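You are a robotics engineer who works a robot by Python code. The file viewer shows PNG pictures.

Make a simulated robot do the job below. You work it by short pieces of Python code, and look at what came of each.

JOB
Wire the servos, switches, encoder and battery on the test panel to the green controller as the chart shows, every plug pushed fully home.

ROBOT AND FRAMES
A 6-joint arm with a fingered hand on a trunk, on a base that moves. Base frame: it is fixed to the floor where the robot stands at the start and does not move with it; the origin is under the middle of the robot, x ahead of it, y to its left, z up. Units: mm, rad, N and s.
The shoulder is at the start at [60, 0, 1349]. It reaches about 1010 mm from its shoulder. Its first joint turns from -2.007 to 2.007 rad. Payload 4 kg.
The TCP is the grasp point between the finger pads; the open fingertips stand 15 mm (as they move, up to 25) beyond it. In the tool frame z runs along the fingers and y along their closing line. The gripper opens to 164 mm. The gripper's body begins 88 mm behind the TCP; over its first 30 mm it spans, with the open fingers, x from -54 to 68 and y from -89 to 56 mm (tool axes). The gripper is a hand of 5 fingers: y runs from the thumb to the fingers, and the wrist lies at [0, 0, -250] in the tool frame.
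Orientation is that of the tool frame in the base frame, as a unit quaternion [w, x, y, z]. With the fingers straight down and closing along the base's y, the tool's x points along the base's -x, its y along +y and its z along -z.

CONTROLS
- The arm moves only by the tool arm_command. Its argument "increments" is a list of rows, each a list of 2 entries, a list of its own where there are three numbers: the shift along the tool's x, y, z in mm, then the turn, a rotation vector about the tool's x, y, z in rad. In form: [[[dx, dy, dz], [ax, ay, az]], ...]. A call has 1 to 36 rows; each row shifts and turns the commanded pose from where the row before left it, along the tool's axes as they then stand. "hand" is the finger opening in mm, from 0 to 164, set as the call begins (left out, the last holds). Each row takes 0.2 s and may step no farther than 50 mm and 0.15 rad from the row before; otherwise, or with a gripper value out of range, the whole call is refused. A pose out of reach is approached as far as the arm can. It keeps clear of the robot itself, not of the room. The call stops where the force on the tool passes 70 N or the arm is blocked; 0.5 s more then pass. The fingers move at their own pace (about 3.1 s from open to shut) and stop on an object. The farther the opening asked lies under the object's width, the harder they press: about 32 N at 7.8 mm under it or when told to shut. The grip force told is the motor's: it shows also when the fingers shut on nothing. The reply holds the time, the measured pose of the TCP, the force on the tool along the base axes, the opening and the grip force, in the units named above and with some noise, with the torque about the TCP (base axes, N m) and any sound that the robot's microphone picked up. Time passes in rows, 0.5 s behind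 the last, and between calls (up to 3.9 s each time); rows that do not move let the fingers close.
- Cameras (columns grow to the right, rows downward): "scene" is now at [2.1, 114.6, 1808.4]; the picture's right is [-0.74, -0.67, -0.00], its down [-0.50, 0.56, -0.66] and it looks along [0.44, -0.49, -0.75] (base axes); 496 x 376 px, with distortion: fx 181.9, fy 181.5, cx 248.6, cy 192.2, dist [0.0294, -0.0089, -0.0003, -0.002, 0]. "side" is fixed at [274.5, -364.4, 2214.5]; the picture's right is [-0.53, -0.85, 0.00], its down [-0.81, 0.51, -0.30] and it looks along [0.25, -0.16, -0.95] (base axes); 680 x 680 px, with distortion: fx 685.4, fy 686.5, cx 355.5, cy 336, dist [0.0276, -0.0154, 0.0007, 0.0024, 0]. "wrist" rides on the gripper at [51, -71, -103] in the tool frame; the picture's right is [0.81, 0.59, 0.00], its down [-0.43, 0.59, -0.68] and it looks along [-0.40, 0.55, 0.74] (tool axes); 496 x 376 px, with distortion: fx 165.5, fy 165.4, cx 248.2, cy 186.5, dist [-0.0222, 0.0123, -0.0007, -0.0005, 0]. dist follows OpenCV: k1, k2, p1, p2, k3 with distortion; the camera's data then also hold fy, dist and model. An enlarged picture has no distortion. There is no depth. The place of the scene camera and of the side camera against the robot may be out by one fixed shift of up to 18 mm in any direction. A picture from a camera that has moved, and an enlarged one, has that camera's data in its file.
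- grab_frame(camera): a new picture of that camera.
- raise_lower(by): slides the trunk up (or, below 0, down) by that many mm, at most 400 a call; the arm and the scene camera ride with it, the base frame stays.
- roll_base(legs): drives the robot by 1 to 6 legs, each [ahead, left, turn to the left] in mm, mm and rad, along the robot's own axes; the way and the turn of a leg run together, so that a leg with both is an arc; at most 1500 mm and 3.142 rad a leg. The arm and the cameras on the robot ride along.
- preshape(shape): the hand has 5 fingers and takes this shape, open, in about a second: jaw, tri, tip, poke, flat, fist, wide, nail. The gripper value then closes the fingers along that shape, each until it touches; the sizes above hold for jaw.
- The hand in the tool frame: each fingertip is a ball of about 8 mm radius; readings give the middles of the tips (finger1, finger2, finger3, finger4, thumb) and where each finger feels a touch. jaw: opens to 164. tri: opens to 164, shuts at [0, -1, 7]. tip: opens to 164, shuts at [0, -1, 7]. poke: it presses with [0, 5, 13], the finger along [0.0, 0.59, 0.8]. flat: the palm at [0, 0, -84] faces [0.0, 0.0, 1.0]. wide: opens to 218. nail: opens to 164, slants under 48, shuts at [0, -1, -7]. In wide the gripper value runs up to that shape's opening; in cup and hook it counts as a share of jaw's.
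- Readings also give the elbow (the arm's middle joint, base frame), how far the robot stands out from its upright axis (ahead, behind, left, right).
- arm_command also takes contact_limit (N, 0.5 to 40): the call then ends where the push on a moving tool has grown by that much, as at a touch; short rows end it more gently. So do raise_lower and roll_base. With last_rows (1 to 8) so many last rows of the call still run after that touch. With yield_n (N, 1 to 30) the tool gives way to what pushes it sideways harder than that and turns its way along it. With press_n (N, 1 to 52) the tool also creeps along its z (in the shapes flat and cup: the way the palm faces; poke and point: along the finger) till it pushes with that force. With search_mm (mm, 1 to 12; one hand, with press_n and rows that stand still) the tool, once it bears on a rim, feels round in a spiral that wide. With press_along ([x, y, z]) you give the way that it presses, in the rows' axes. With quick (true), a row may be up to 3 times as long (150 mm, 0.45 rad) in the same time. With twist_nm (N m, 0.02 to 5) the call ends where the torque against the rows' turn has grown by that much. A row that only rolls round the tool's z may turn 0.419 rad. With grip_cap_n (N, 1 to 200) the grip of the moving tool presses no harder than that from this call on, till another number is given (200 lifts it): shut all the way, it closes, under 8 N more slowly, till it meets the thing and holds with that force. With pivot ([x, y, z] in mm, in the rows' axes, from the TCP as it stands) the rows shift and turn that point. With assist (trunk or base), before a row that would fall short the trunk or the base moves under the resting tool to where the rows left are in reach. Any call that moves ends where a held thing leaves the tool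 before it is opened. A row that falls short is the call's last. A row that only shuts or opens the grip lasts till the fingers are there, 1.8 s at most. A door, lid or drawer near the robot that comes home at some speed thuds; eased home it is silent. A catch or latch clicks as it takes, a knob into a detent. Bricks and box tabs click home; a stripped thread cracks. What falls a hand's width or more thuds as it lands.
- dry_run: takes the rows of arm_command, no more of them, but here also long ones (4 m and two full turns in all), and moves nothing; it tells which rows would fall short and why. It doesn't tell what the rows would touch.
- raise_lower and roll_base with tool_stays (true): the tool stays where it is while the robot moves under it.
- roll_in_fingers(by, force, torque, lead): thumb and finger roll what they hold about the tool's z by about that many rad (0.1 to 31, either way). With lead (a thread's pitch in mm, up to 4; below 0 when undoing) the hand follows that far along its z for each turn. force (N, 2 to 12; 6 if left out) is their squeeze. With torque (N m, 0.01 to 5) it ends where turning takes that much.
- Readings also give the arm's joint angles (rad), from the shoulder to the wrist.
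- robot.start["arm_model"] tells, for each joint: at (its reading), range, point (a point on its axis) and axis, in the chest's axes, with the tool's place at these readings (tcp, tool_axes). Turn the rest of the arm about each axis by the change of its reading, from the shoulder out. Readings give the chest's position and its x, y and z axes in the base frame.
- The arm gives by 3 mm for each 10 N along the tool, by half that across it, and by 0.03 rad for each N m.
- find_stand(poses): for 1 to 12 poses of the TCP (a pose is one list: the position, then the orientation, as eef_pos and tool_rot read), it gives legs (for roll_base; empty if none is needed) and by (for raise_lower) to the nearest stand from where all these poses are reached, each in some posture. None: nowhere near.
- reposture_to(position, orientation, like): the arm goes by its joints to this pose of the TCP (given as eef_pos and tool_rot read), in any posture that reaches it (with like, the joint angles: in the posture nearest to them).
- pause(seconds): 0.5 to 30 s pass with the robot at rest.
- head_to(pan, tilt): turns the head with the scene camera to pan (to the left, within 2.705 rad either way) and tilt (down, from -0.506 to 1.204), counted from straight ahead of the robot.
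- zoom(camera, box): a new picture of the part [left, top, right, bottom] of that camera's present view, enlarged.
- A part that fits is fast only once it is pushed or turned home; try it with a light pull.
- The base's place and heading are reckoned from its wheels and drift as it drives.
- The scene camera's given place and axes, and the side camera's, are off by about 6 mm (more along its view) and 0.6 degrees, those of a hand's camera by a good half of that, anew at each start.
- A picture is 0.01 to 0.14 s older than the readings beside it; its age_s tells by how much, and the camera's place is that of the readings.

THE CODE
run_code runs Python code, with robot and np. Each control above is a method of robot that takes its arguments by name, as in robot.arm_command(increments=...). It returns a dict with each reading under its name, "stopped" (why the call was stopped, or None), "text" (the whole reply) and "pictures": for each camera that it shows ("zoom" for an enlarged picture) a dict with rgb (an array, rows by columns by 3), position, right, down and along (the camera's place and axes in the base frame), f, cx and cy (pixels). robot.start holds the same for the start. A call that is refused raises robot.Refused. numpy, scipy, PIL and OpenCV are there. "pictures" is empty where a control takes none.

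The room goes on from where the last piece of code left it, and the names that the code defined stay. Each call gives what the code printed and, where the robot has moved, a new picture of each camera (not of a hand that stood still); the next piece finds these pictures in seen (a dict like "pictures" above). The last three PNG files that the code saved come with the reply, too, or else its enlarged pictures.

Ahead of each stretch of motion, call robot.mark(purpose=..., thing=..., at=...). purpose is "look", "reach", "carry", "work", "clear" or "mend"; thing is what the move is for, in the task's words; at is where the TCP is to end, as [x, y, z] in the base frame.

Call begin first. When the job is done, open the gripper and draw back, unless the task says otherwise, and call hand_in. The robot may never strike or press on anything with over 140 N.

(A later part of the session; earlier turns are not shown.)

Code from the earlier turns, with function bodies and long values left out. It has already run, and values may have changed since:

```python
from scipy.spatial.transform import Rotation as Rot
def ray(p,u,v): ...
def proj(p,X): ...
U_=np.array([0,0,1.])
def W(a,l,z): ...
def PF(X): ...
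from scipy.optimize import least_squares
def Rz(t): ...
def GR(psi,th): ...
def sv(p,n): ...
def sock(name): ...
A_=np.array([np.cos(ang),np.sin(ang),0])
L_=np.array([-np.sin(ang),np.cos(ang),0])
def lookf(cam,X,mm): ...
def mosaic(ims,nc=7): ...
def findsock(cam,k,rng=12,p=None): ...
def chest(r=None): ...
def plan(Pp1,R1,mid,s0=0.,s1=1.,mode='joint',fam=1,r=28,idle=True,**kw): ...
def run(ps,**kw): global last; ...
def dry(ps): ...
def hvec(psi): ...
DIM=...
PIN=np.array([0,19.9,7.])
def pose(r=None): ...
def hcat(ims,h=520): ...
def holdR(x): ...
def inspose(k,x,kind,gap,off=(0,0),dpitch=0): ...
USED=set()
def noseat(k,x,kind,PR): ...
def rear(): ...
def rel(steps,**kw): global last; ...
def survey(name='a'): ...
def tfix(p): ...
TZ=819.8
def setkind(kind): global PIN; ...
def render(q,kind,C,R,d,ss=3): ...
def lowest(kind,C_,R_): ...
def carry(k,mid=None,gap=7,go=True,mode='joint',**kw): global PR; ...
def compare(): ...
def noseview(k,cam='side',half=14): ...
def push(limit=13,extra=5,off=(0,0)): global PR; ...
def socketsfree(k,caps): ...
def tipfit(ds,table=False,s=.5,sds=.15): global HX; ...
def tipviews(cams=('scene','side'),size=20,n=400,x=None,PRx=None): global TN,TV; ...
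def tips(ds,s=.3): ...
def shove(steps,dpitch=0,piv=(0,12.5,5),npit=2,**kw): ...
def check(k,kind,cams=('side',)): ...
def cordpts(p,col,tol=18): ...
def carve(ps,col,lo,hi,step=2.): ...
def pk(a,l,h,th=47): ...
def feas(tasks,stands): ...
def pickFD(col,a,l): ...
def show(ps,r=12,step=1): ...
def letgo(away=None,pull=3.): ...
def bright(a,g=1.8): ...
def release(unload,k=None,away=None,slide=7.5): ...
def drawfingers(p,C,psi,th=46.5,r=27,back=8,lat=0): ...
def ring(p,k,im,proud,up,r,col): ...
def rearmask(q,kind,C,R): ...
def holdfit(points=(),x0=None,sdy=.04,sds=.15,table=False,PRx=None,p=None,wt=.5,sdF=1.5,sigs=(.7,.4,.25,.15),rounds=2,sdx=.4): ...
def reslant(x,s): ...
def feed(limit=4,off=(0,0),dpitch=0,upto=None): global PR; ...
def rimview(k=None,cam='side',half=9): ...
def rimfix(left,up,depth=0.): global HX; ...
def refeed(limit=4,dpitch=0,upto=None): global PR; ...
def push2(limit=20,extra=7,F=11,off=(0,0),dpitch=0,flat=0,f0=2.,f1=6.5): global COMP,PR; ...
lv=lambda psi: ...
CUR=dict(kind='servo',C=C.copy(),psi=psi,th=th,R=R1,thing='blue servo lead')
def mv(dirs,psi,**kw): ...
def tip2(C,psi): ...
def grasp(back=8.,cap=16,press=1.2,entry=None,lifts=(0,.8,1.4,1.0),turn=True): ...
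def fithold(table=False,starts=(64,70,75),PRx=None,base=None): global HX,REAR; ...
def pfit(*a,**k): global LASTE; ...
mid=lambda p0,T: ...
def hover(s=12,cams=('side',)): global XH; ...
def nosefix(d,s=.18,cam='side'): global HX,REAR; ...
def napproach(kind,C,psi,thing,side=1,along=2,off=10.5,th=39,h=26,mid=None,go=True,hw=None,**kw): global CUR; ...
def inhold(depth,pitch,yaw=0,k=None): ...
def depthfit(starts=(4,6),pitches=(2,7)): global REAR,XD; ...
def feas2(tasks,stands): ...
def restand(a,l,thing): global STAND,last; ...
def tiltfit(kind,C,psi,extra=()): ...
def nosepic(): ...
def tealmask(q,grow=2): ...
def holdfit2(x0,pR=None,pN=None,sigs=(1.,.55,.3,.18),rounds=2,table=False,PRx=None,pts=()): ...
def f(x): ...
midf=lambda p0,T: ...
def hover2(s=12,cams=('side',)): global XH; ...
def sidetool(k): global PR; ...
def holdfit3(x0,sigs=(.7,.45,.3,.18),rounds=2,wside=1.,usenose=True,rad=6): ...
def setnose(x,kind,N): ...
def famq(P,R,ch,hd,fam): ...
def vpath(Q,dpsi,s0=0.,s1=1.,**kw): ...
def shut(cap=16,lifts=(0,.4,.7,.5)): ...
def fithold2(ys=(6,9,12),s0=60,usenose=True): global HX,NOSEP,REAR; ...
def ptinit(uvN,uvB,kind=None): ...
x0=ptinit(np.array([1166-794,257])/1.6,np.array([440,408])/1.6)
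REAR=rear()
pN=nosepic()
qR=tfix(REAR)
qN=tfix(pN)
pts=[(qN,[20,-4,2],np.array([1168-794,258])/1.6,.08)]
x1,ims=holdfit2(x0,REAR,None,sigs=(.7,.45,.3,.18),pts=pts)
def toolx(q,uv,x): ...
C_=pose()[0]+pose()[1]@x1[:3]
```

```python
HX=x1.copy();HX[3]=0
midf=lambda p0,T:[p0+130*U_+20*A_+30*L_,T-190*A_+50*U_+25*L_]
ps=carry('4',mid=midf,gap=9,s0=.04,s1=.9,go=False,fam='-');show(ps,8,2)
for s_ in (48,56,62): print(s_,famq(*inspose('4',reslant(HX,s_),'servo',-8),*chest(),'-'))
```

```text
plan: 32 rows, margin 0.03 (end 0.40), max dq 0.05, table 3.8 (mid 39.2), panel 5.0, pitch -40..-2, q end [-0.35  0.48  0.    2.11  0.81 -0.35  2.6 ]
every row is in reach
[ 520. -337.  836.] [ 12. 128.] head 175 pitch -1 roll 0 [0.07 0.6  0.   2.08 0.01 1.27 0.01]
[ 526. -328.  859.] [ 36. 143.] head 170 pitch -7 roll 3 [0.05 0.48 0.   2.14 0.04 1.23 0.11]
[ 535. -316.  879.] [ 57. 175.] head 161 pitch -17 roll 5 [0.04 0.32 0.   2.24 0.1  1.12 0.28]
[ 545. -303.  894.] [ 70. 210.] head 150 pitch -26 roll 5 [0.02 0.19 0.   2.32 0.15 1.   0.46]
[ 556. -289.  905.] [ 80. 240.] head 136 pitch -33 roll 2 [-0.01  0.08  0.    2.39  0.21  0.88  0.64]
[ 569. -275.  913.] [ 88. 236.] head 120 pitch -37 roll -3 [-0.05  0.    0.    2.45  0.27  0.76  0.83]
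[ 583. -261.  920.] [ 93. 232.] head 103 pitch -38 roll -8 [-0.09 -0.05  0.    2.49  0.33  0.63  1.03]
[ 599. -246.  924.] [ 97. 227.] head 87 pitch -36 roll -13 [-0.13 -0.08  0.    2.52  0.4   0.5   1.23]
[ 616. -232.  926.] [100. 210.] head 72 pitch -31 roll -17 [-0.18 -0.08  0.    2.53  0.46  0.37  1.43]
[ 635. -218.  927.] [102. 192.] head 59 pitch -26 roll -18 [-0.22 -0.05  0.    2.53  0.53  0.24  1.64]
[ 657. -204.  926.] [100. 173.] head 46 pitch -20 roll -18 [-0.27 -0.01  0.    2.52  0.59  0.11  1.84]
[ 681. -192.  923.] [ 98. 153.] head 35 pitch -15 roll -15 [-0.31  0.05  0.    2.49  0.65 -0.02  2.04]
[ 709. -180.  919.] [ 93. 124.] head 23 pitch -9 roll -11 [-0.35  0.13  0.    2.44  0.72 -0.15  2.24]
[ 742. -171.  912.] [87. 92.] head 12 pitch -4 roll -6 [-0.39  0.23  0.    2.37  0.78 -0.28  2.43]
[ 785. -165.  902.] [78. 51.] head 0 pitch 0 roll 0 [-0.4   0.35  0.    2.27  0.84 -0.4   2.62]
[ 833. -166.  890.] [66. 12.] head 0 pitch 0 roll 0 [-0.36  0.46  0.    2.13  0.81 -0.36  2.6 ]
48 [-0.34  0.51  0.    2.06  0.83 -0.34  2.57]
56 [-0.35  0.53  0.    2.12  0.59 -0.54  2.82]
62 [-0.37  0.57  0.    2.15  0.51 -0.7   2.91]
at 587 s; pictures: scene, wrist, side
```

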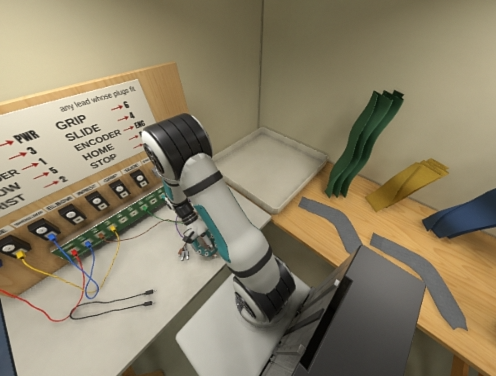

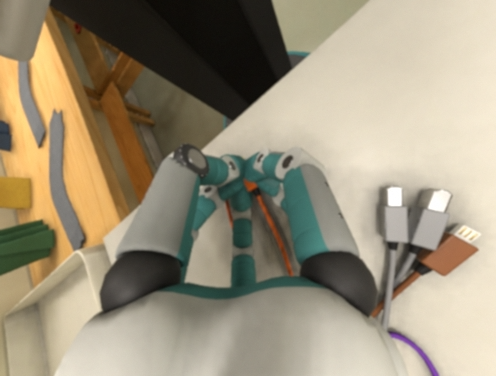

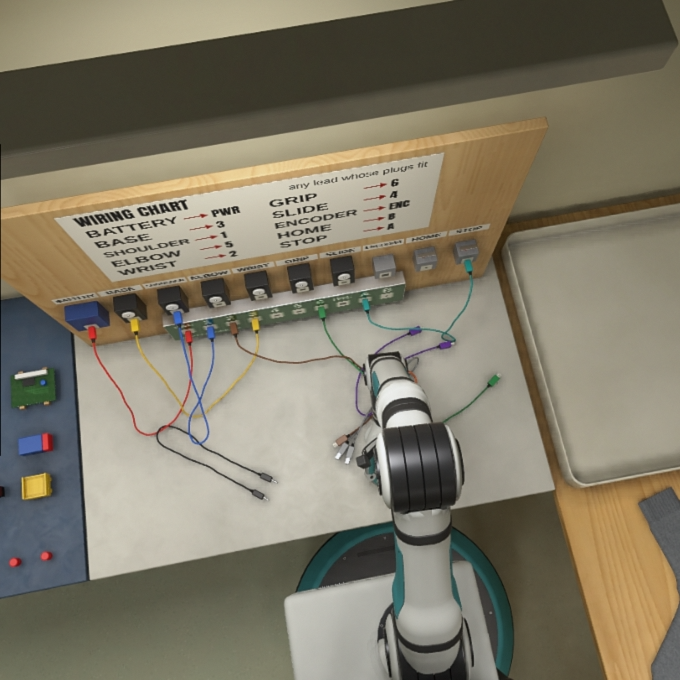

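```python
H55=reslant(HX,55);H68=reslant(HX,68)
T1={'or2':pk(492,-372,159,46.5),'gyB':pk(589,-265,149,46.5),'gr2':pk(680,-587,-55,46.5),'bk':pk(560,-80,-123,46.5),'5':inspose('5',H55,'servo',-8),'ENC':inspose('ENC',H55,'servo',-8),'B':inspose('B',H55,'servo',-8),'GRIP':inspose('GRIP',H68,'servo',-8),'SLIDE':inspose('SLIDE',H68,'servo',-8),'ENCODER':inspose('ENCODER',H55,'servo',-8)}
feas2(T1,[(185,-319,1104),(185,-319,1030),(185,-200,1104),(185,-200,1200),(185,-150,1104),(185,-150,1200),(185,-100,1104),(185,-100,1200),(185,-50,1104),(185,-50,1200)])
```

```text
or2         gyB         gr2          bk           5         ENC           B        GRIP       SLIDE      ENCODE
 185  -319  1104   0.18/-0.21  0.10/ 0.06  0.20/ 0.15 -0.05/-0.11  0.13/ 0.09 -0.24/-0.12  0.06/ 0.05  0.07/ 0.07 -0.26/-0.13  0.35/ 0.36
 185  -319  1030   0.02/-0.21 -0.03/-0.03  0.17/ 0.17 -0.17/-0.17  0.31/ 0.28 -0.22/-0.10  0.22/ 0.21  0.21/ 0.23 -0.26/-0.12  0.41/ 0.41
 185  -200  1104   0.11/-0.16  0.03/-0.11  0.28/ 0.14  0.11/ 0.03 -0.20/-0.10  0.17/ 0.11  0.52/ 0.32 -0.13/-0.05  0.19/ 0.14  0.51/ 0.51
 185  -200  1200   0.25/-0.16  0.16/-0.10  0.14/-0.02  0.24/ 0.03 -0.22/-0.12  0.06/-0.02  0.36/ 0.12 -0.17/-0.10  0.09/ 0.00  0.50/ 0.36
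 185  -150  1104   0.06/-0.10 -0.01/-0.17  0.18/ 0.12  0.16/ 0.10  0.00/ 0.01  0.37/ 0.22  0.60/ 0.44  0.08/ 0.07  0.37/ 0.25  0.59/ 0.59
 185  -150  1200   0.20/-0.09  0.12/-0.17  0.06/-0.02  0.30/ 0.04 -0.07/-0.07  0.22/ 0.05  0.52/ 0.21 -0.00/-0.04  0.24/ 0.07  0.58/ 0.49
 185  -100  1104   0.02/-0.05 -0.05/-0.23  0.09/ 0.10  0.21/ 0.13  0.20/ 0.13  0.53/ 0.34  0.69/ 0.56  0.27/ 0.19  0.44/ 0.36  0.68/ 0.68
 185  -100  1200   0.15/-0.04  0.07/-0.23 -0.02/-0.02  0.36/ 0.05  0.09/-0.01  0.38/ 0.13  0.69/ 0.32  0.15/ 0.03  0.39/ 0.15  0.67/ 0.61
 185   -50  1104  -0.03/-0.03 -0.10/-0.27 -0.01/ 0.05  0.26/ 0.15  0.40/ 0.24  0.61/ 0.46  0.81/ 0.68  0.39/ 0.30  0.53/ 0.45  0.79/ 0.79
 185   -50  1200   0.08/ 0.00  0.01/-0.27 -0.10/-0.04  0.40/ 0.05  0.25/ 0.06  0.55/ 0.23  0.78/ 0.45  0.30/ 0.10  0.53/ 0.23  0.78/ 0.73
at 587 s; pictures: none, as the robot has not moved
```

```python
midf=lambda p0,T:[p0+120*U_+45*A_+35*L_,T-165*A_+45*U_+25*L_]
ps=carry('4',mid=midf,gap=9,s0=.04,s1=.9,fam='-')
x3,ims=holdfit3(HX);sv(hcat(ims,600),'b')
```

```text
plan: 32 rows, margin 0.09 (end 0.40), max dq 0.05, table 3.8 (mid 36.7), panel 5.0, pitch -40..-2, q end [-0.35  0.48  0.    2.11  0.81 -0.35  2.6 ]
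every row is in reach
t 596.5 stop None tcp [ 848.57 -166.5   907.78] F [-0.58 -0.44  0.1 ] open 24.4 ff 16.1 q [-0.346, 0.478, 0.0, 2.103, 0.798, -0.344, 2.611]
    torque: [0.02, 0.02, -0.01]
    fingertips: [[8.7, -2.3, 0.3], [12.4, 9.1, 3.3], [-12.0, 8.6, 2.9], [-8.6, -3.2, 0.9], [-0.2, -11.3, 1.9]]
    touch: [-, [8.3, 7.2, 3.0], [-8.1, 6.6, 2.2], -, -]
located by ['5'] shift [-0.7  -0.25 -0.29] turn mrad [ 0.06  0.04 -0.13] sd [0.48 0.16 1.  ] chi 0.05
nose in, left, up [-9.51  0.47 -0.05] yaw, pitch [ 0.11 -0.07]
wrist tie 0.73 [-0.1  -0.18 -0.12]
side tie 0.38 [-0.5   4.16  0.06]
hold [-0.54  8.63 10.66] roll,slant,yaw [ 0.75 63.75  7.25] nose [-3.07 -0.15 28.45] prior [0.3] [(4089, 0.262), None, (1586, 0.03)] sd [0.14 0.17 0.21] [1.73 0.6  0.35]
nose in, left, up [-12.     4.01  -6.92] yaw, pitch [  7.76 -15.85]
at 602 s; pictures: scene, wrist, side, a.png, b.png
```

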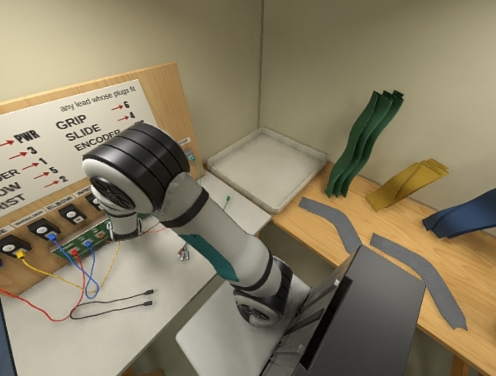

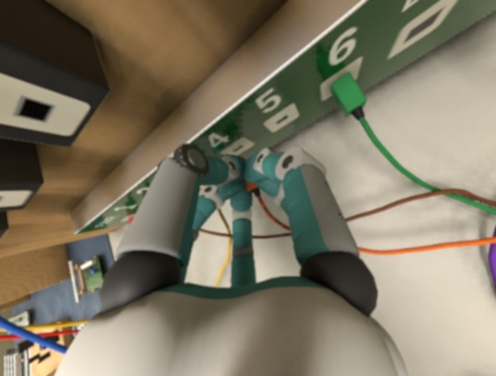

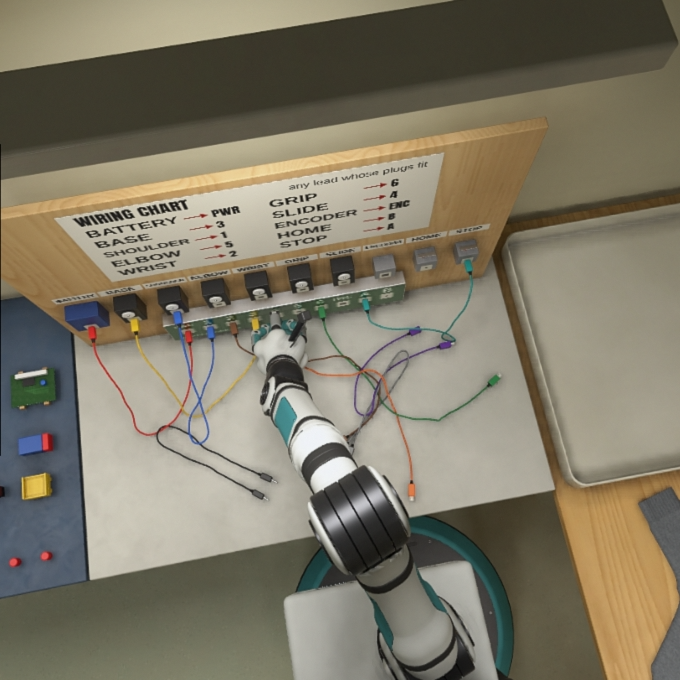

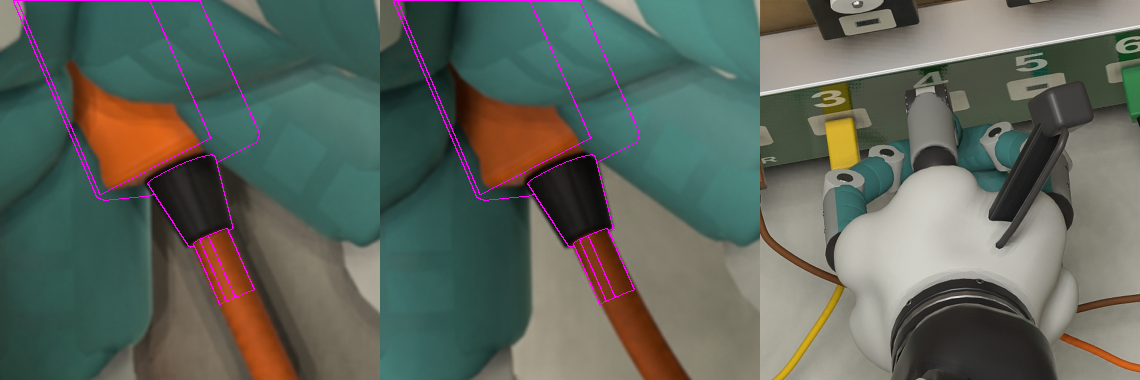

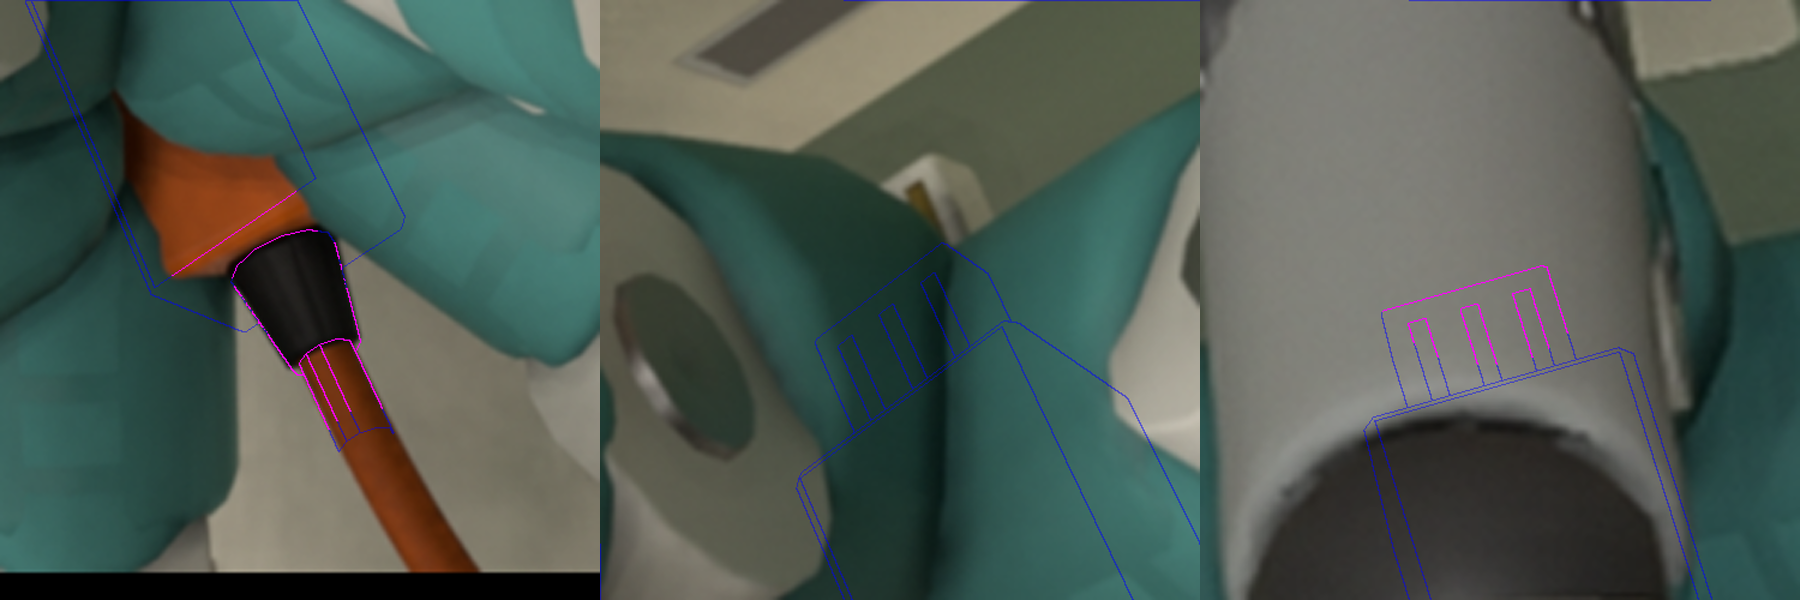

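```python
def locate2(names,rng=3,minsc=.62):
    P,R=pose();fs=[f for f in (findsock('wrist',k,rng) for k in names) if f and f['sc']>minsc]
    D=[(sock(f['k']),*ray(f['p'],*f['uv'])) for f in fs]
    def res(x):
        dR=Rot.from_rotvec(x[3:]).as_matrix();o=[]
        for X,c,d in D:
            v=X-(P+x[:3]+dR@(c-P));n=np.linalg.norm(v);o.append((v/n-dR@d)/np.hypot(.0006,.08/n))
        return np.concatenate(o+[x[:3]/1.,x[3:]/.002])
    s=least_squares(res,np.zeros(6),loss='soft_l1',x_scale=[1,1,1,.002,.002,.002]);sd=np.sqrt(np.diag(np.linalg.inv(s.jac.T@s.jac)))
    print('located by',[(f['k'],round(f['sc'],2)) for f in fs],'shift',PF(s.x[:3]),'turn mrad',s.x[3:]*1e3,'sd',sd[:3],'res',s.fun[:-6].round(1))
    sv(mosaic([f['th'] for f in fs]),'c')
    return P+s.x[:3],Rot.from_rotvec(s.x[3:]).as_matrix()@R
PR=locate2(['4','5','ENC','WRIST','ELBOW'])
XH,ims=holdfit2(HX,rear(),nosepic(),sigs=(.5,.4,.3,.18),PRx=PR);noseat('4',XH,'servo',PR);noseat('4',HX,'servo',PR);sv(hcat(ims,600),'b')
```

```text
located by [('4', 0.73), ('5', 0.95), ('ENC', 0.72), ('WRIST', 0.67)] shift [-0.78 -0.38 -0.36] turn mrad [-1.57  0.37  0.77] sd [0.14 0.1  0.11] res [-0.4 -0.4 -0.3  0.3  0.8  0.1  0.  -0.3  0.3 -0.   0.  -0. ]
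hold [ 0.87  6.21 10.32] roll,slant,yaw [ 0.25 49.98  0.04] nose [ 0.86 -6.66 25.64] priors [1.44] [(4162, 0.26), (762, 0.087)] low 70.09 sd [0.06 0.07 0.11] [1.33 0.37 0.17]
nose in, left, up [-9.65  0.11 -0.18] yaw, pitch [ 0.55 -2.24]
nose in, left, up [-9.58  0.34 -0.11] yaw, pitch [ 0.16 -0.05]
at 606 s; pictures: c.png, b.png
```

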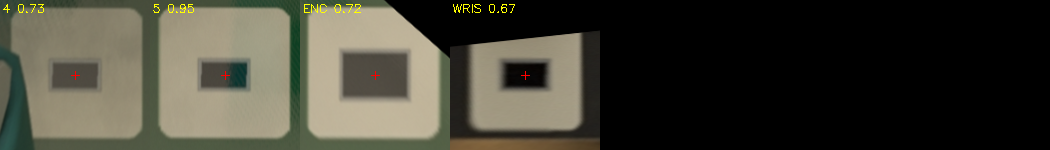

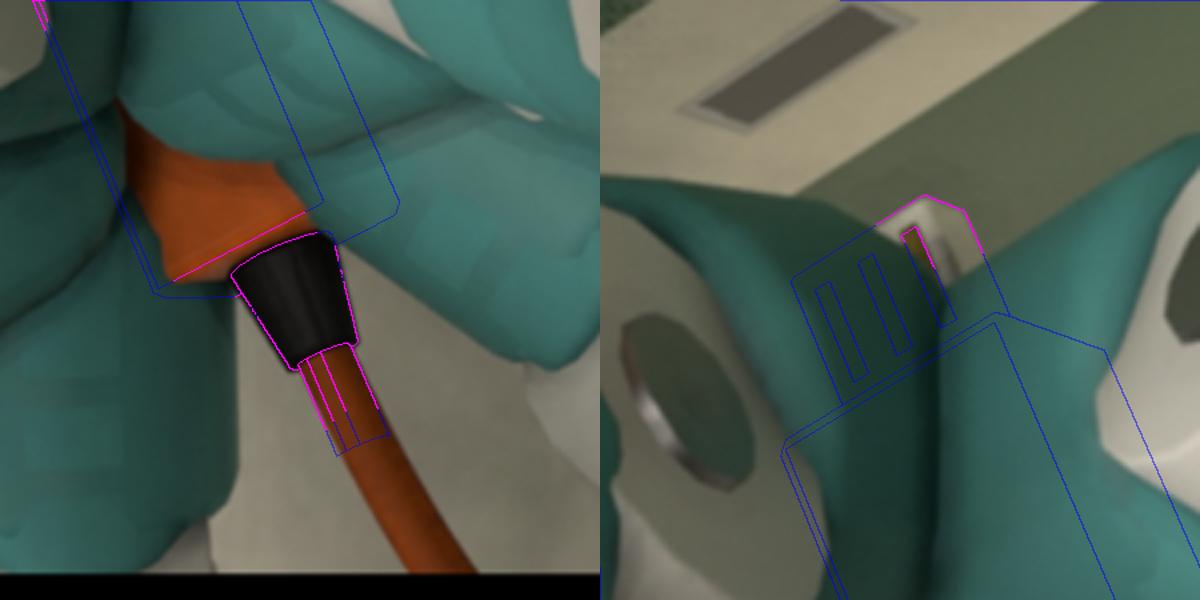

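```python
HX=XH.copy();HX[3]=0;HX[4]=np.radians(49);HX=setnose(HX,'servo',np.array([.8,-6.68,25.64]))
d=feed(limit=4,dpitch=np.radians(2.5),upto=5.6)
sv(hcat([nosepic(),rear()],600),'a')
```

```text
nose in, left, up [-9.63  0.17 -0.16] yaw, pitch [ 0.54 -1.27]
t 609.4 stop stopped in row 11: the force on the tool changed by as much as was asked; the commanded pose now lies on the row's line, as far along as the tool got tcp [ 858.8  -167.15  907.2 ] F [-1.09 -1.06  0.7 ] open 24.4 ff 16.1 q [-0.353, 0.513, 0.0, 2.091, 0.721, -0.426, 2.695]
    torque: [-0.03, 0.01, 0.01]
    fingertips: [[8.9, -3.0, 0.1], [12.4, 9.1, 3.3], [-12.0, 8.6, 2.9], [-8.6, -3.2, 0.9], [-0.2, -11.3, 1.9]]
    touch: [[6.8, -0.9, 3.5], [8.1, 6.7, 1.8], [-7.3, 6.7, 2.1], -, -]
    stopped in row 11: the force on the tool changed by as much as was asked; the commanded pose now lies on the row's line, as far along as the tool got
located by ['5', 'ENC'] shift [ 0.3   0.68 -0.07] turn mrad [ 0.12 -0.05  0.07] sd [0.2  0.13 0.35] chi 0.03
nose in, left, up [2.4  0.24 1.04] yaw, pitch [-0.1   2.32]
at 613 s; pictures: scene, wrist, side, a.png
```

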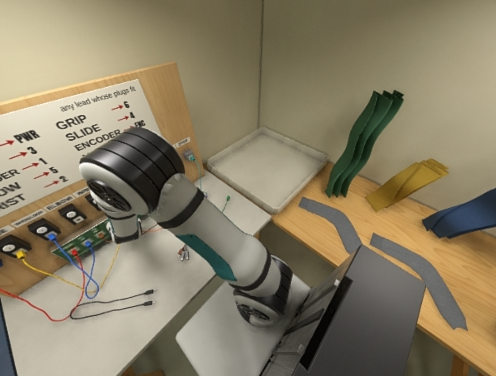

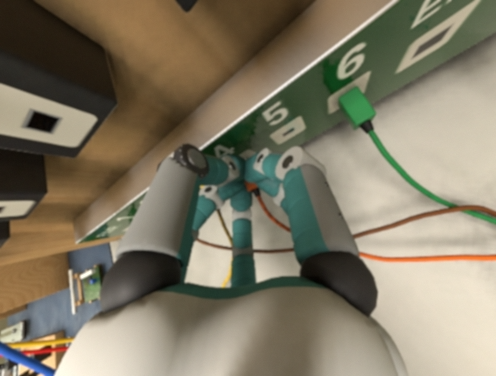

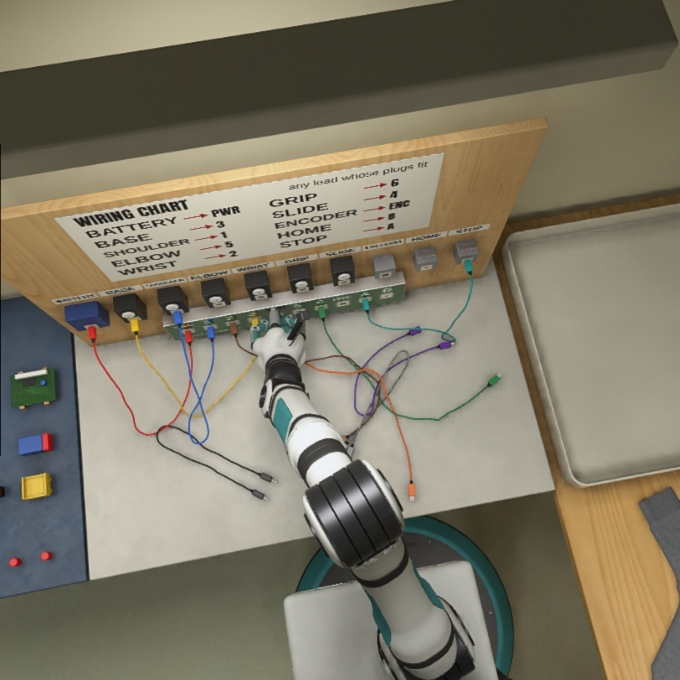

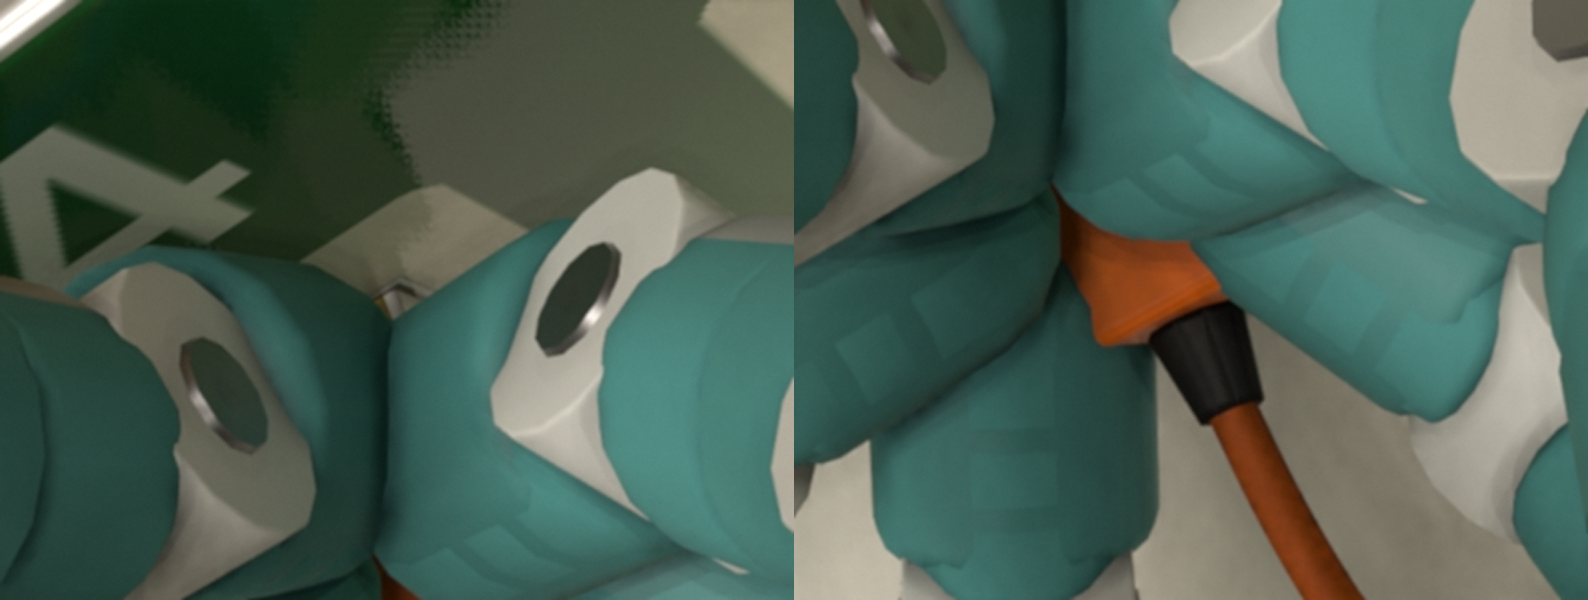

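```python
print(push2(extra=6,dpitch=np.radians(2.5),flat=np.radians(4.5),f0=0,f1=5))
```

```text
nose in, left, up [2.4  0.24 1.04] yaw, pitch [-0.1   2.32]
t 616.6 stop None tcp [ 866.42 -167.56  906.65] F [-11.03   1.11   3.4 ] open 24.6 ff 16.2 q [-0.354, 0.55, 0.0, 2.103, 0.593, -0.539, 2.82]
    torque: [0.07, 0.03, 0.01]
    fingertips: [[8.9, -3.0, 0.1], [12.4, 9.1, 3.3], [-11.8, 8.5, 2.3], [-8.6, -3.2, 0.9], [0.2, -9.9, 2.3]]
    touch: [[7.7, 0.5, 4.0], [7.8, 6.7, 2.5], [-8.2, 7.7, 2.3], [-7.3, -0.9, 5.2], -]
    heard: snap
located by ['ENC'] shift [-1.29  0.19 -0.75] turn mrad [ 0.35 -0.05 -0.49] sd [0.38 0.85 1.07] chi 0.08
nose in, left, up [ 9.27 -0.55  1.92] yaw, pitch [0.14 7.22]
[ 9.27 -0.55  1.92]
at 619 s; pictures: scene, wrist, side, 1866_zoom.png, 1867_zoom.png
```

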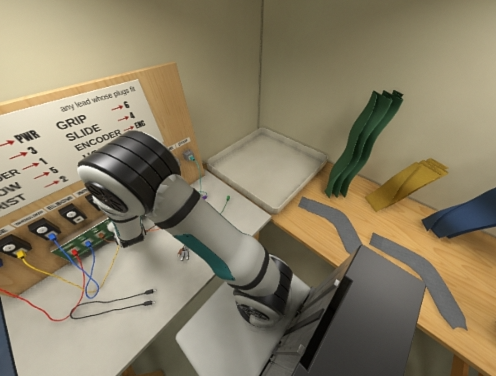

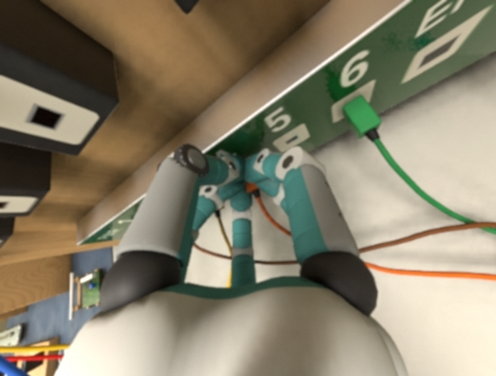

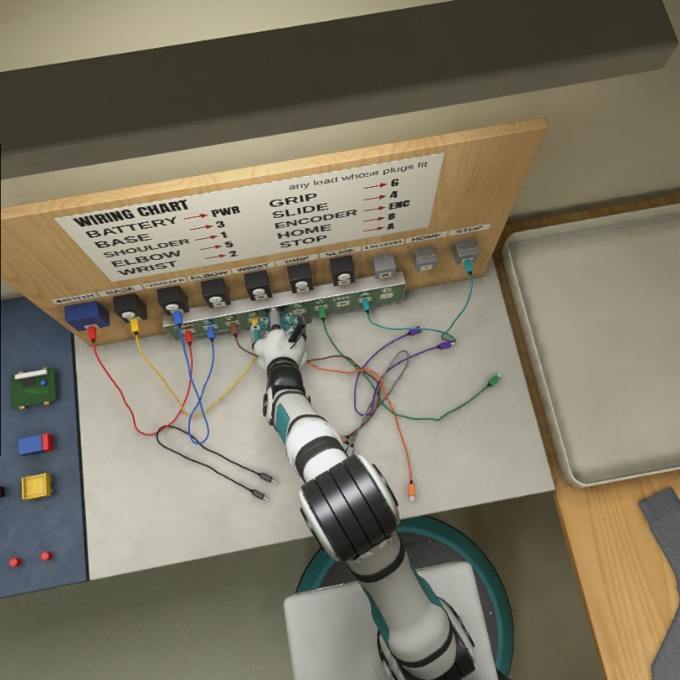

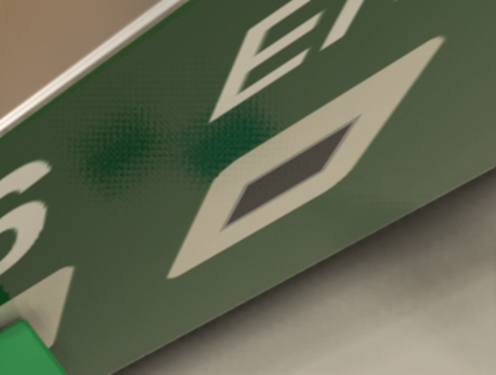

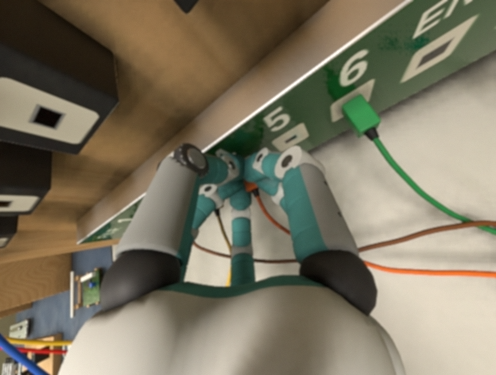

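```python
letgo(pull=1.2)
ims=check('4','servo');sv(hcat(ims+[bright(lookf('scene',W(610,-262,825),60)['rgb'],1.2)],600),'a')
FD=survey('b');print(USED)
```

```text
t 621.7 stop None tcp [ 864.52 -166.4   905.91] F [ 1.78 -0.17  0.  ] open 24.7 ff 16.1 q [-0.358, 0.545, 0.0, 2.112, 0.595, -0.548, 2.822]
    torque: [-0.01, -0.02, 0.0]
    fingertips: [[8.9, -3.0, 0.1], [12.0, 8.1, 3.7], [-11.8, 8.3, 2.5], [-8.6, -3.2, 0.9], [-0.2, -11.1, 2.6]]
    touch: [-, [8.3, 6.0, 2.2], [-7.4, 6.8, 1.6], -, -]
t 623.4 stop None tcp [ 862.33 -166.96  905.98] F [-1.29  0.57  1.2 ] open 25.0 ff 1.9 q [-0.358, 0.543, 0.0, 2.115, 0.593, -0.55, 2.824]
    mean force: [1.18, -0.45, 1.47]
    torque: [0.03, -0.02, 0.01]
    fingertips: [[16.3, -5.1, 3.7], [12.9, 11.9, 3.7], [-13.0, 11.6, 4.6], [-15.3, -5.6, 4.0], [-0.2, -14.6, 4.3]]
    touch: [-, [5.9, 12.0, 5.6], [-6.9, 11.4, 3.5], -, [-0.3, -16.3, 11.2]]
t 625.2 stop None tcp [ 855.5  -167.06  905.73] F [-0.78 -0.19  0.1 ] open 27.5 ff 1.5 q [-0.365, 0.532, 0.0, 2.138, 0.592, -0.56, 2.833]
    torque: [0.01, -0.02, 0.0]
    fingertips: [[18.6, -6.2, 6.2], [11.8, 15.9, 5.4], [-12.6, 17.1, 5.8], [-18.8, -6.2, 5.5], [-0.3, -19.1, 6.0]]
t 627.8 stop None tcp [ 773.99 -167.29  986.54] F [ 0.09 -0.5   0.2 ] open 37.1 ff 0.1 q [-0.445, 0.187, 0.0, 2.377, 0.831, -0.508, 2.637]
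    torque: [-0.01, 0.0, 0.0]
    fingertips: [[26.1, -8.0, 5.8], [16.3, 21.6, 7.0], [-16.3, 21.9, 6.4], [-25.4, -8.2, 6.3], [-0.4, -26.7, 6.4]]
4 gap to plate 0.29 yaw, pitch [0.83 6.49] [0.23 0.11] [(5477, 0.236)]
0 red [893.  31.] 2
1 blk [940.  31.] 142
2 blk [ 749. -416.] 146
3 yel [ 894. -114.] 1
4 teal [ 894. -357.] 1
5 blue [939.  48.] 2
6 blue [894. -17.] 1
7 brown [ 615. -251.] 113
8 grey [ 722. -186.] -55
9 grey [ 597. -252.] 133
10 grey [ 587. -264.] 149
11 green [ 895. -260.] 0
12 green [ 680. -588.] -60
13 purp [ 774. -506.] -87
14 org [ 894. -163.] 2
15 org [ 492. -373.] 171
{'BASE', '4', 'A', 'BATTERY', '3', 'STOP', '2', '6', 'SHOULDER', '1', 'PWR'}
at 628 s; pictures: scene, wrist, side, a.png, b.png
```

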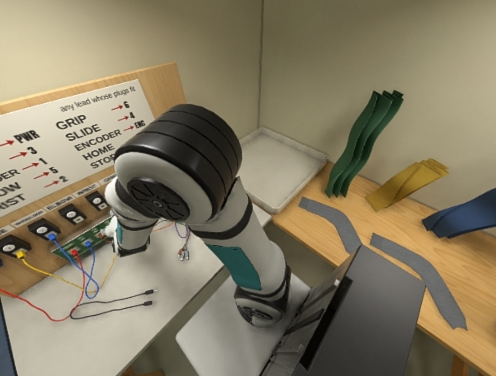

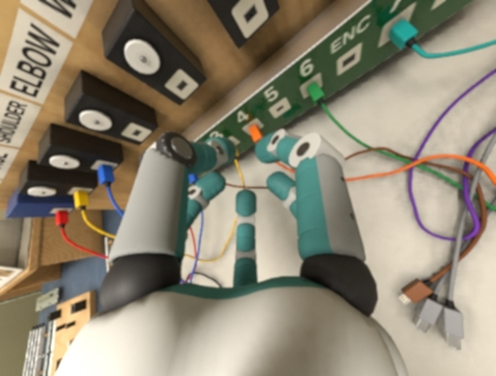

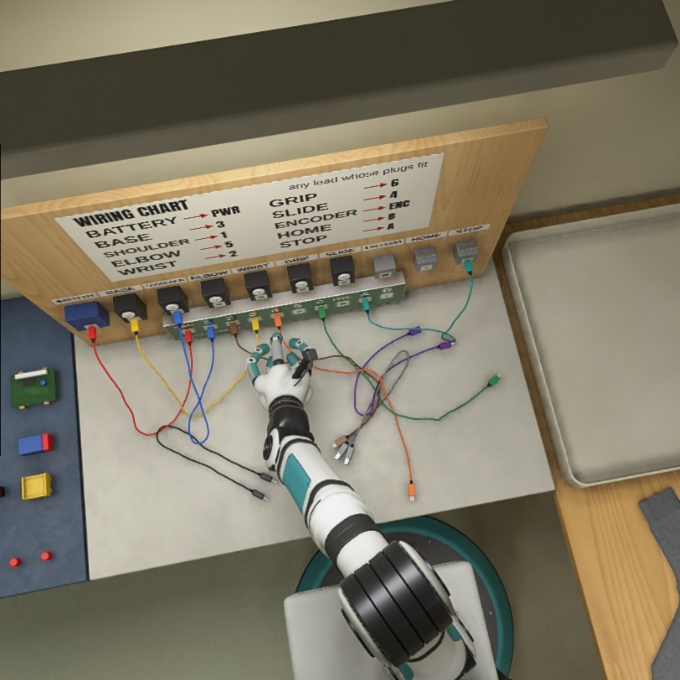

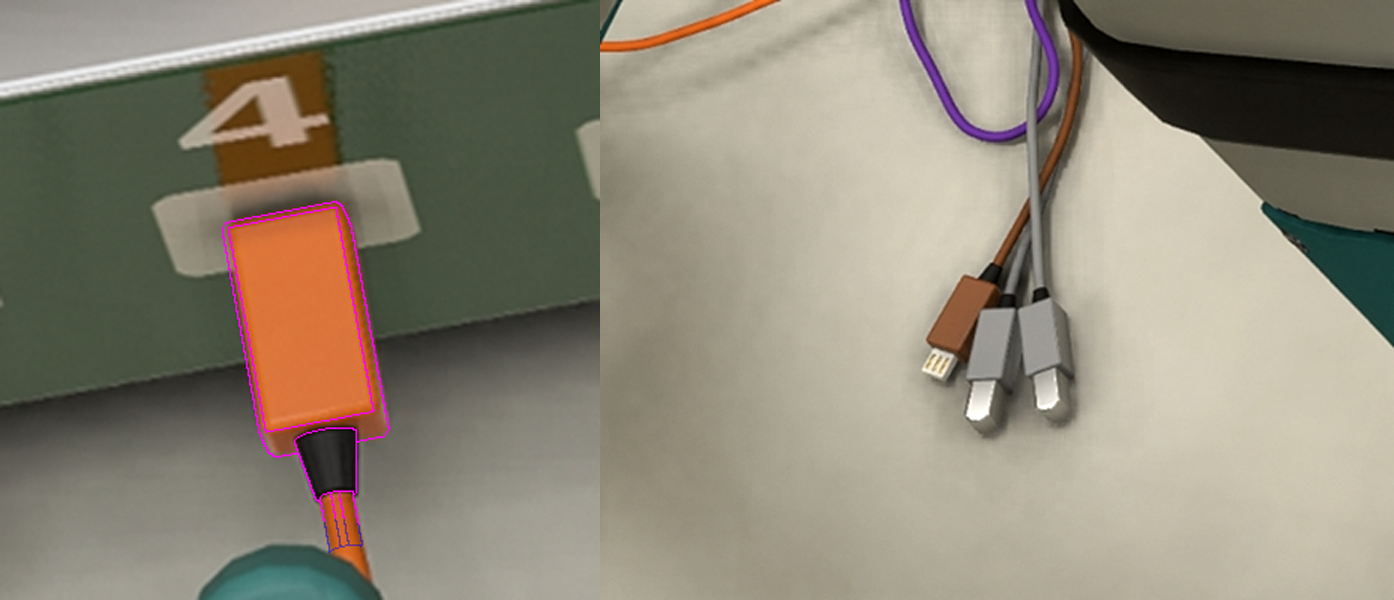

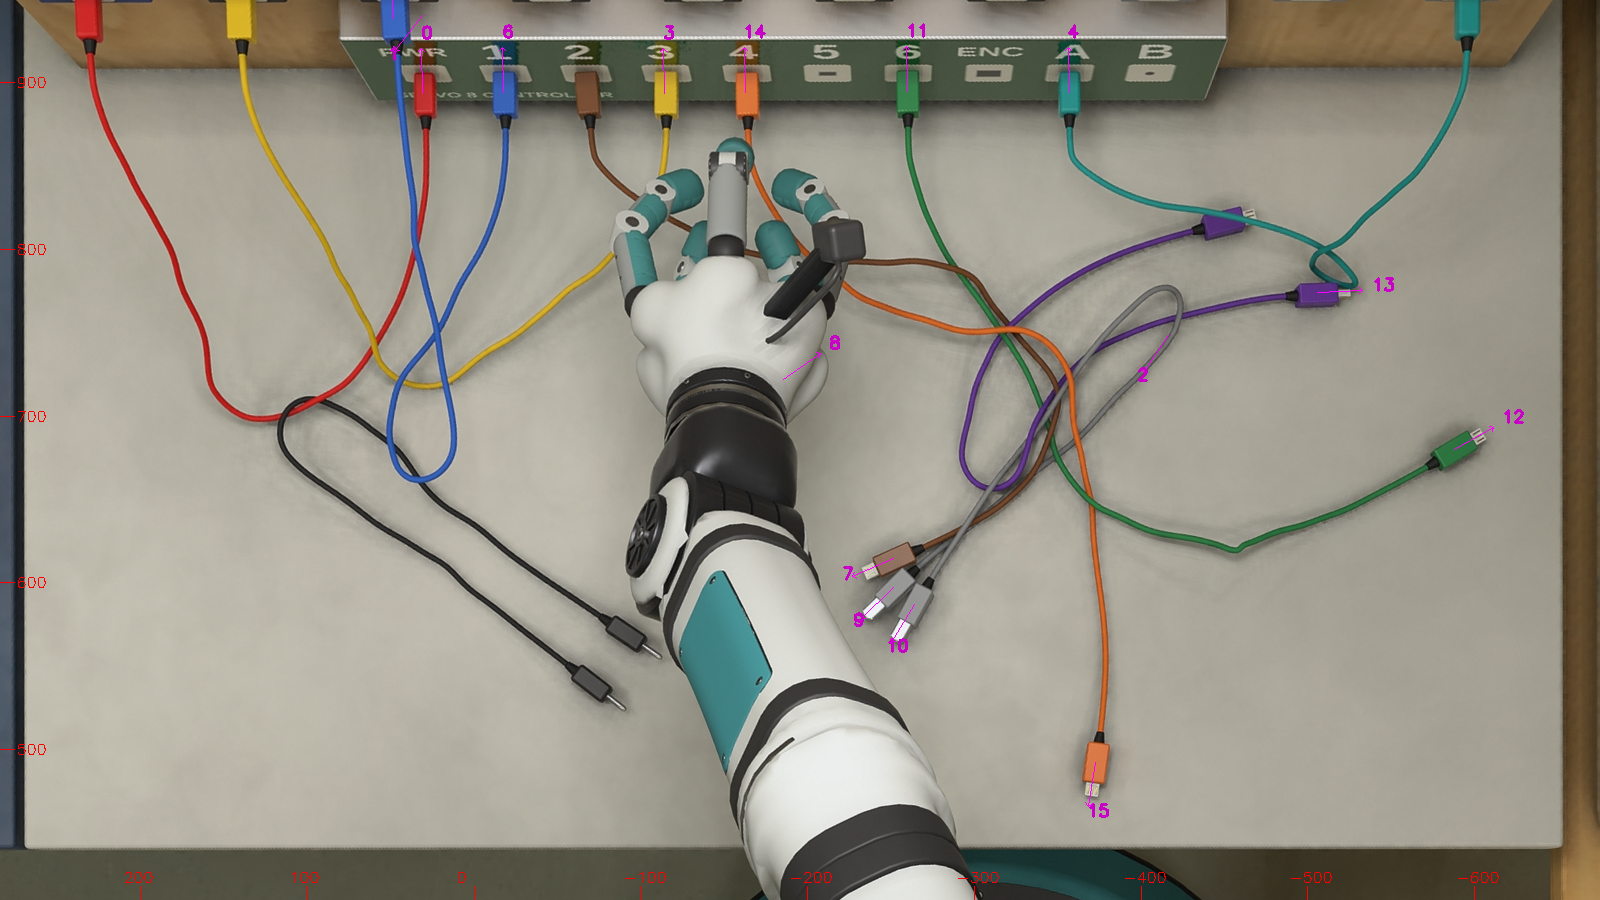

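```python
C,psi,im=pickFD('brown',615,-251)
F3=np.array([-16.1,22,6.5]);F2=np.array([16.1,22,6.5])
R1=Rot.from_rotvec(-np.radians(12)*hvec(psi)).as_matrix()@GR(psi,np.radians(30))
X=C+6*hvec(psi)-2*lv(psi);X[2]=TZ+30
T=X-R1@F3+R1@PIN
ps=plan(T,R1,[W(690,-190,1000),W(640,-250,950)],fam='+',idle=False,r=27,s1=.88);ok=dry(ps);show(ps,27,3)
sv(hcat([im,lookf('side',C,60)],700),'a')
```

```text
side fit [ 614.43 -251.47  825.5 ] 112.7 [(7867, 0.244)]
plan: 21 rows, margin 0.08 (end 0.26), max dq 0.04, table 21.7 (mid 49.2), panel 78.1, pitch -27..6, q end [0.1  0.36 0.   2.3  0.85 0.78 0.31]
every row is in reach
[ 765. -168.  968.] [134.  82.] head 1 pitch 7 roll -1 [-0.44  0.17  0.    2.39  0.83 -0.49  2.62]
[ 732. -181.  976.] [141. 112.] head 14 pitch 1 roll -10 [-0.39  0.04  0.    2.46  0.82 -0.31  2.31]
[ 705. -195.  975.] [140. 138.] head 31 pitch -9 roll -18 [-0.31 -0.05  0.    2.49  0.81 -0.07  1.92]
[ 683. -209.  966.] [132. 153.] head 48 pitch -18 roll -21 [-0.21 -0.07  0.    2.48  0.8   0.16  1.54]
[ 665. -222.  950.] [117. 167.] head 68 pitch -24 roll -19 [-0.11 -0.03  0.    2.45  0.79  0.4   1.14]
[ 648. -233.  925.] [ 92. 172.] head 91 pitch -25 roll -15 [0.01 0.08 0.   2.38 0.79 0.64 0.74]
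[ 632. -239.  879.] [ 47. 164.] head 109 pitch -19 roll -12 [0.11 0.3  0.   2.29 0.79 0.83 0.38]
at 628 s; pictures: scene, wrist, side, a.png
```

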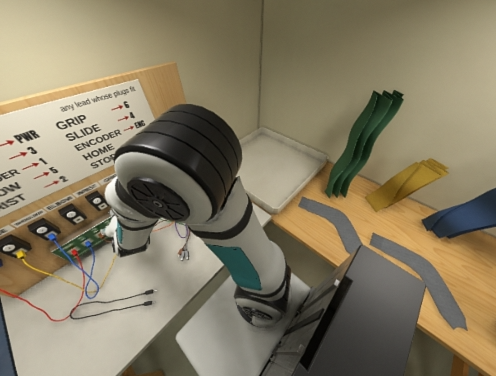

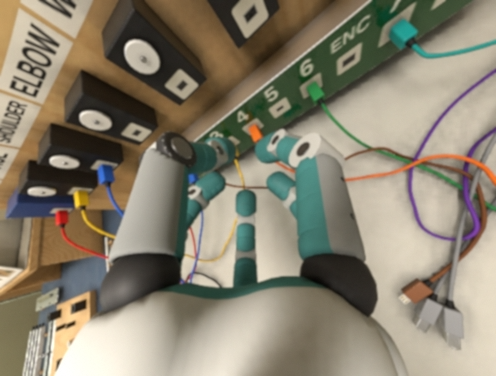

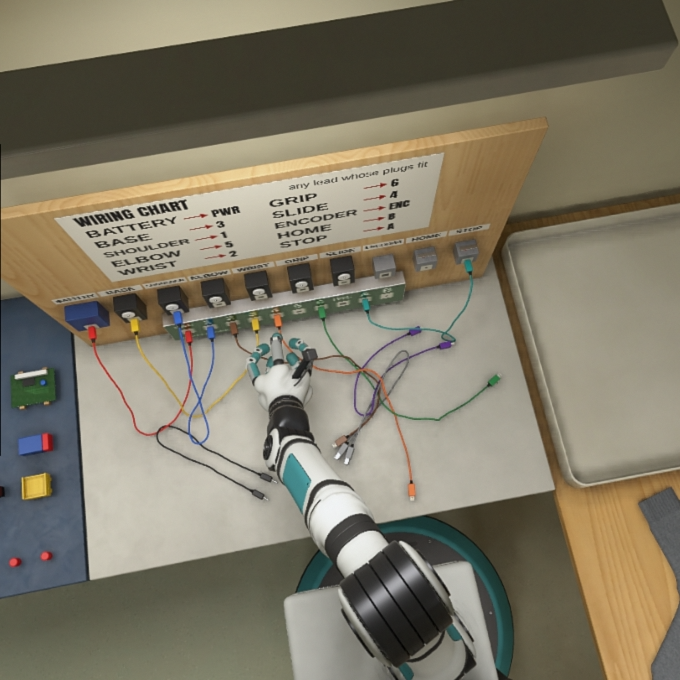

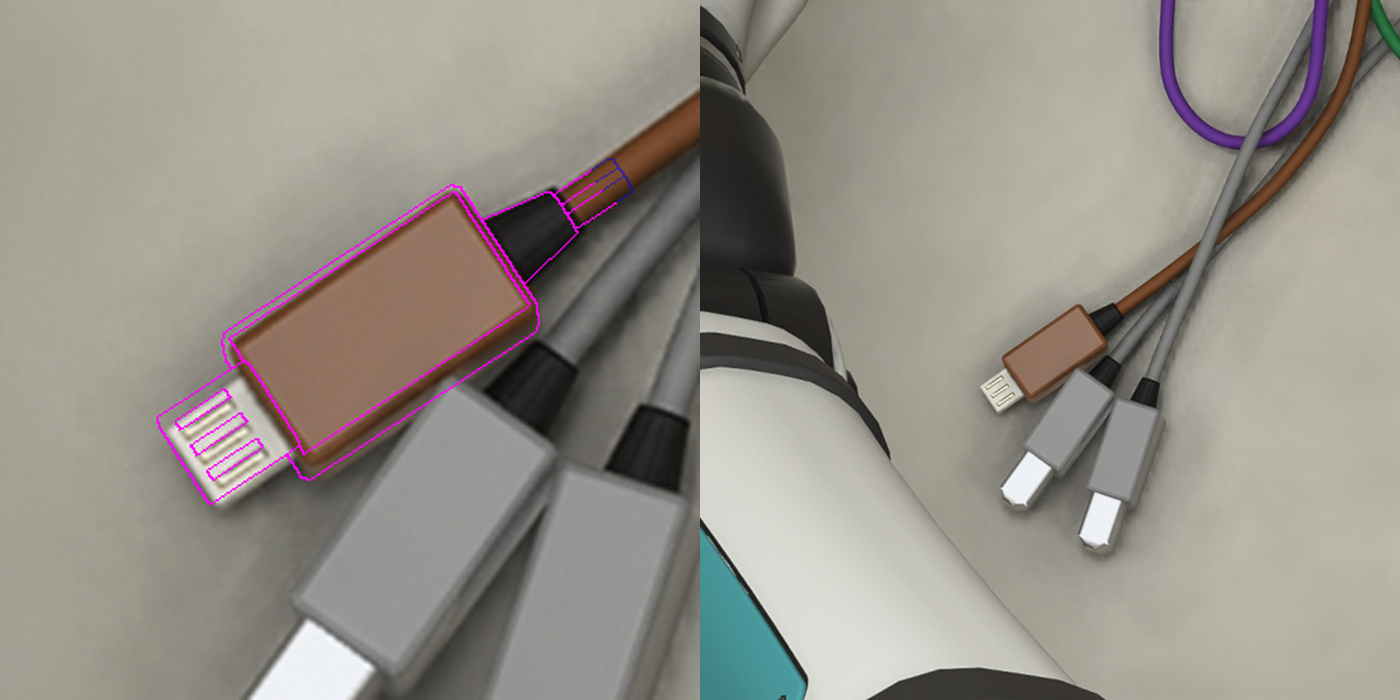

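```python
setkind('servo');CUR=dict(kind='servo',C=C.copy(),psi=psi,th=np.radians(46.5),R=R1,thing='brown servo lead',dpsi=0)
robot.mark(purpose='reach',thing='brown servo lead: make room beside its plug',at=(T-R1@PIN-9*U_).tolist());run(ps,hand=38)
x,im=tiltfit('servo',C,psi);C,psi=x[:3].copy(),x[3]
def tip3(C,psi):
    P,R=pose();return (P+R@F3-np.r_[C[:2],TZ])@Rz(psi)
print(tip3(C,psi));sv(hcat([im,lookf('wrist',C,45)],500),'a')
```

```text
t 632.4 stop None tcp [ 621.04 -225.54  869.24] F [-1.05  0.78 -0.2 ] open 37.1 ff 0.0 q [0.096, 0.361, 0.0, 2.288, 0.841, 0.787, 0.33]
    torque: [-0.02, 0.0, -0.02]
    fingertips: [[26.1, -8.0, 5.8], [16.3, 21.6, 7.0], [-16.3, 21.9, 6.4], [-25.4, -8.2, 6.3], [-0.4, -26.7, 6.4]]
plug [ 614.76 -250.91  826.94] head, nose down, roll [115.     6.32   1.61] [(2862, 0.222)] [0.05 0.06 0.14] [0.17 0.62 0.76]
f2 [  4.48 -35.15  28.93] f3 [ 5.21 -3.14 22.77] pinch [  6.55 -19.08  26.49]
[ 5.17 -3.36 29.82]
at 632 s; pictures: scene, wrist, side, a.png
```

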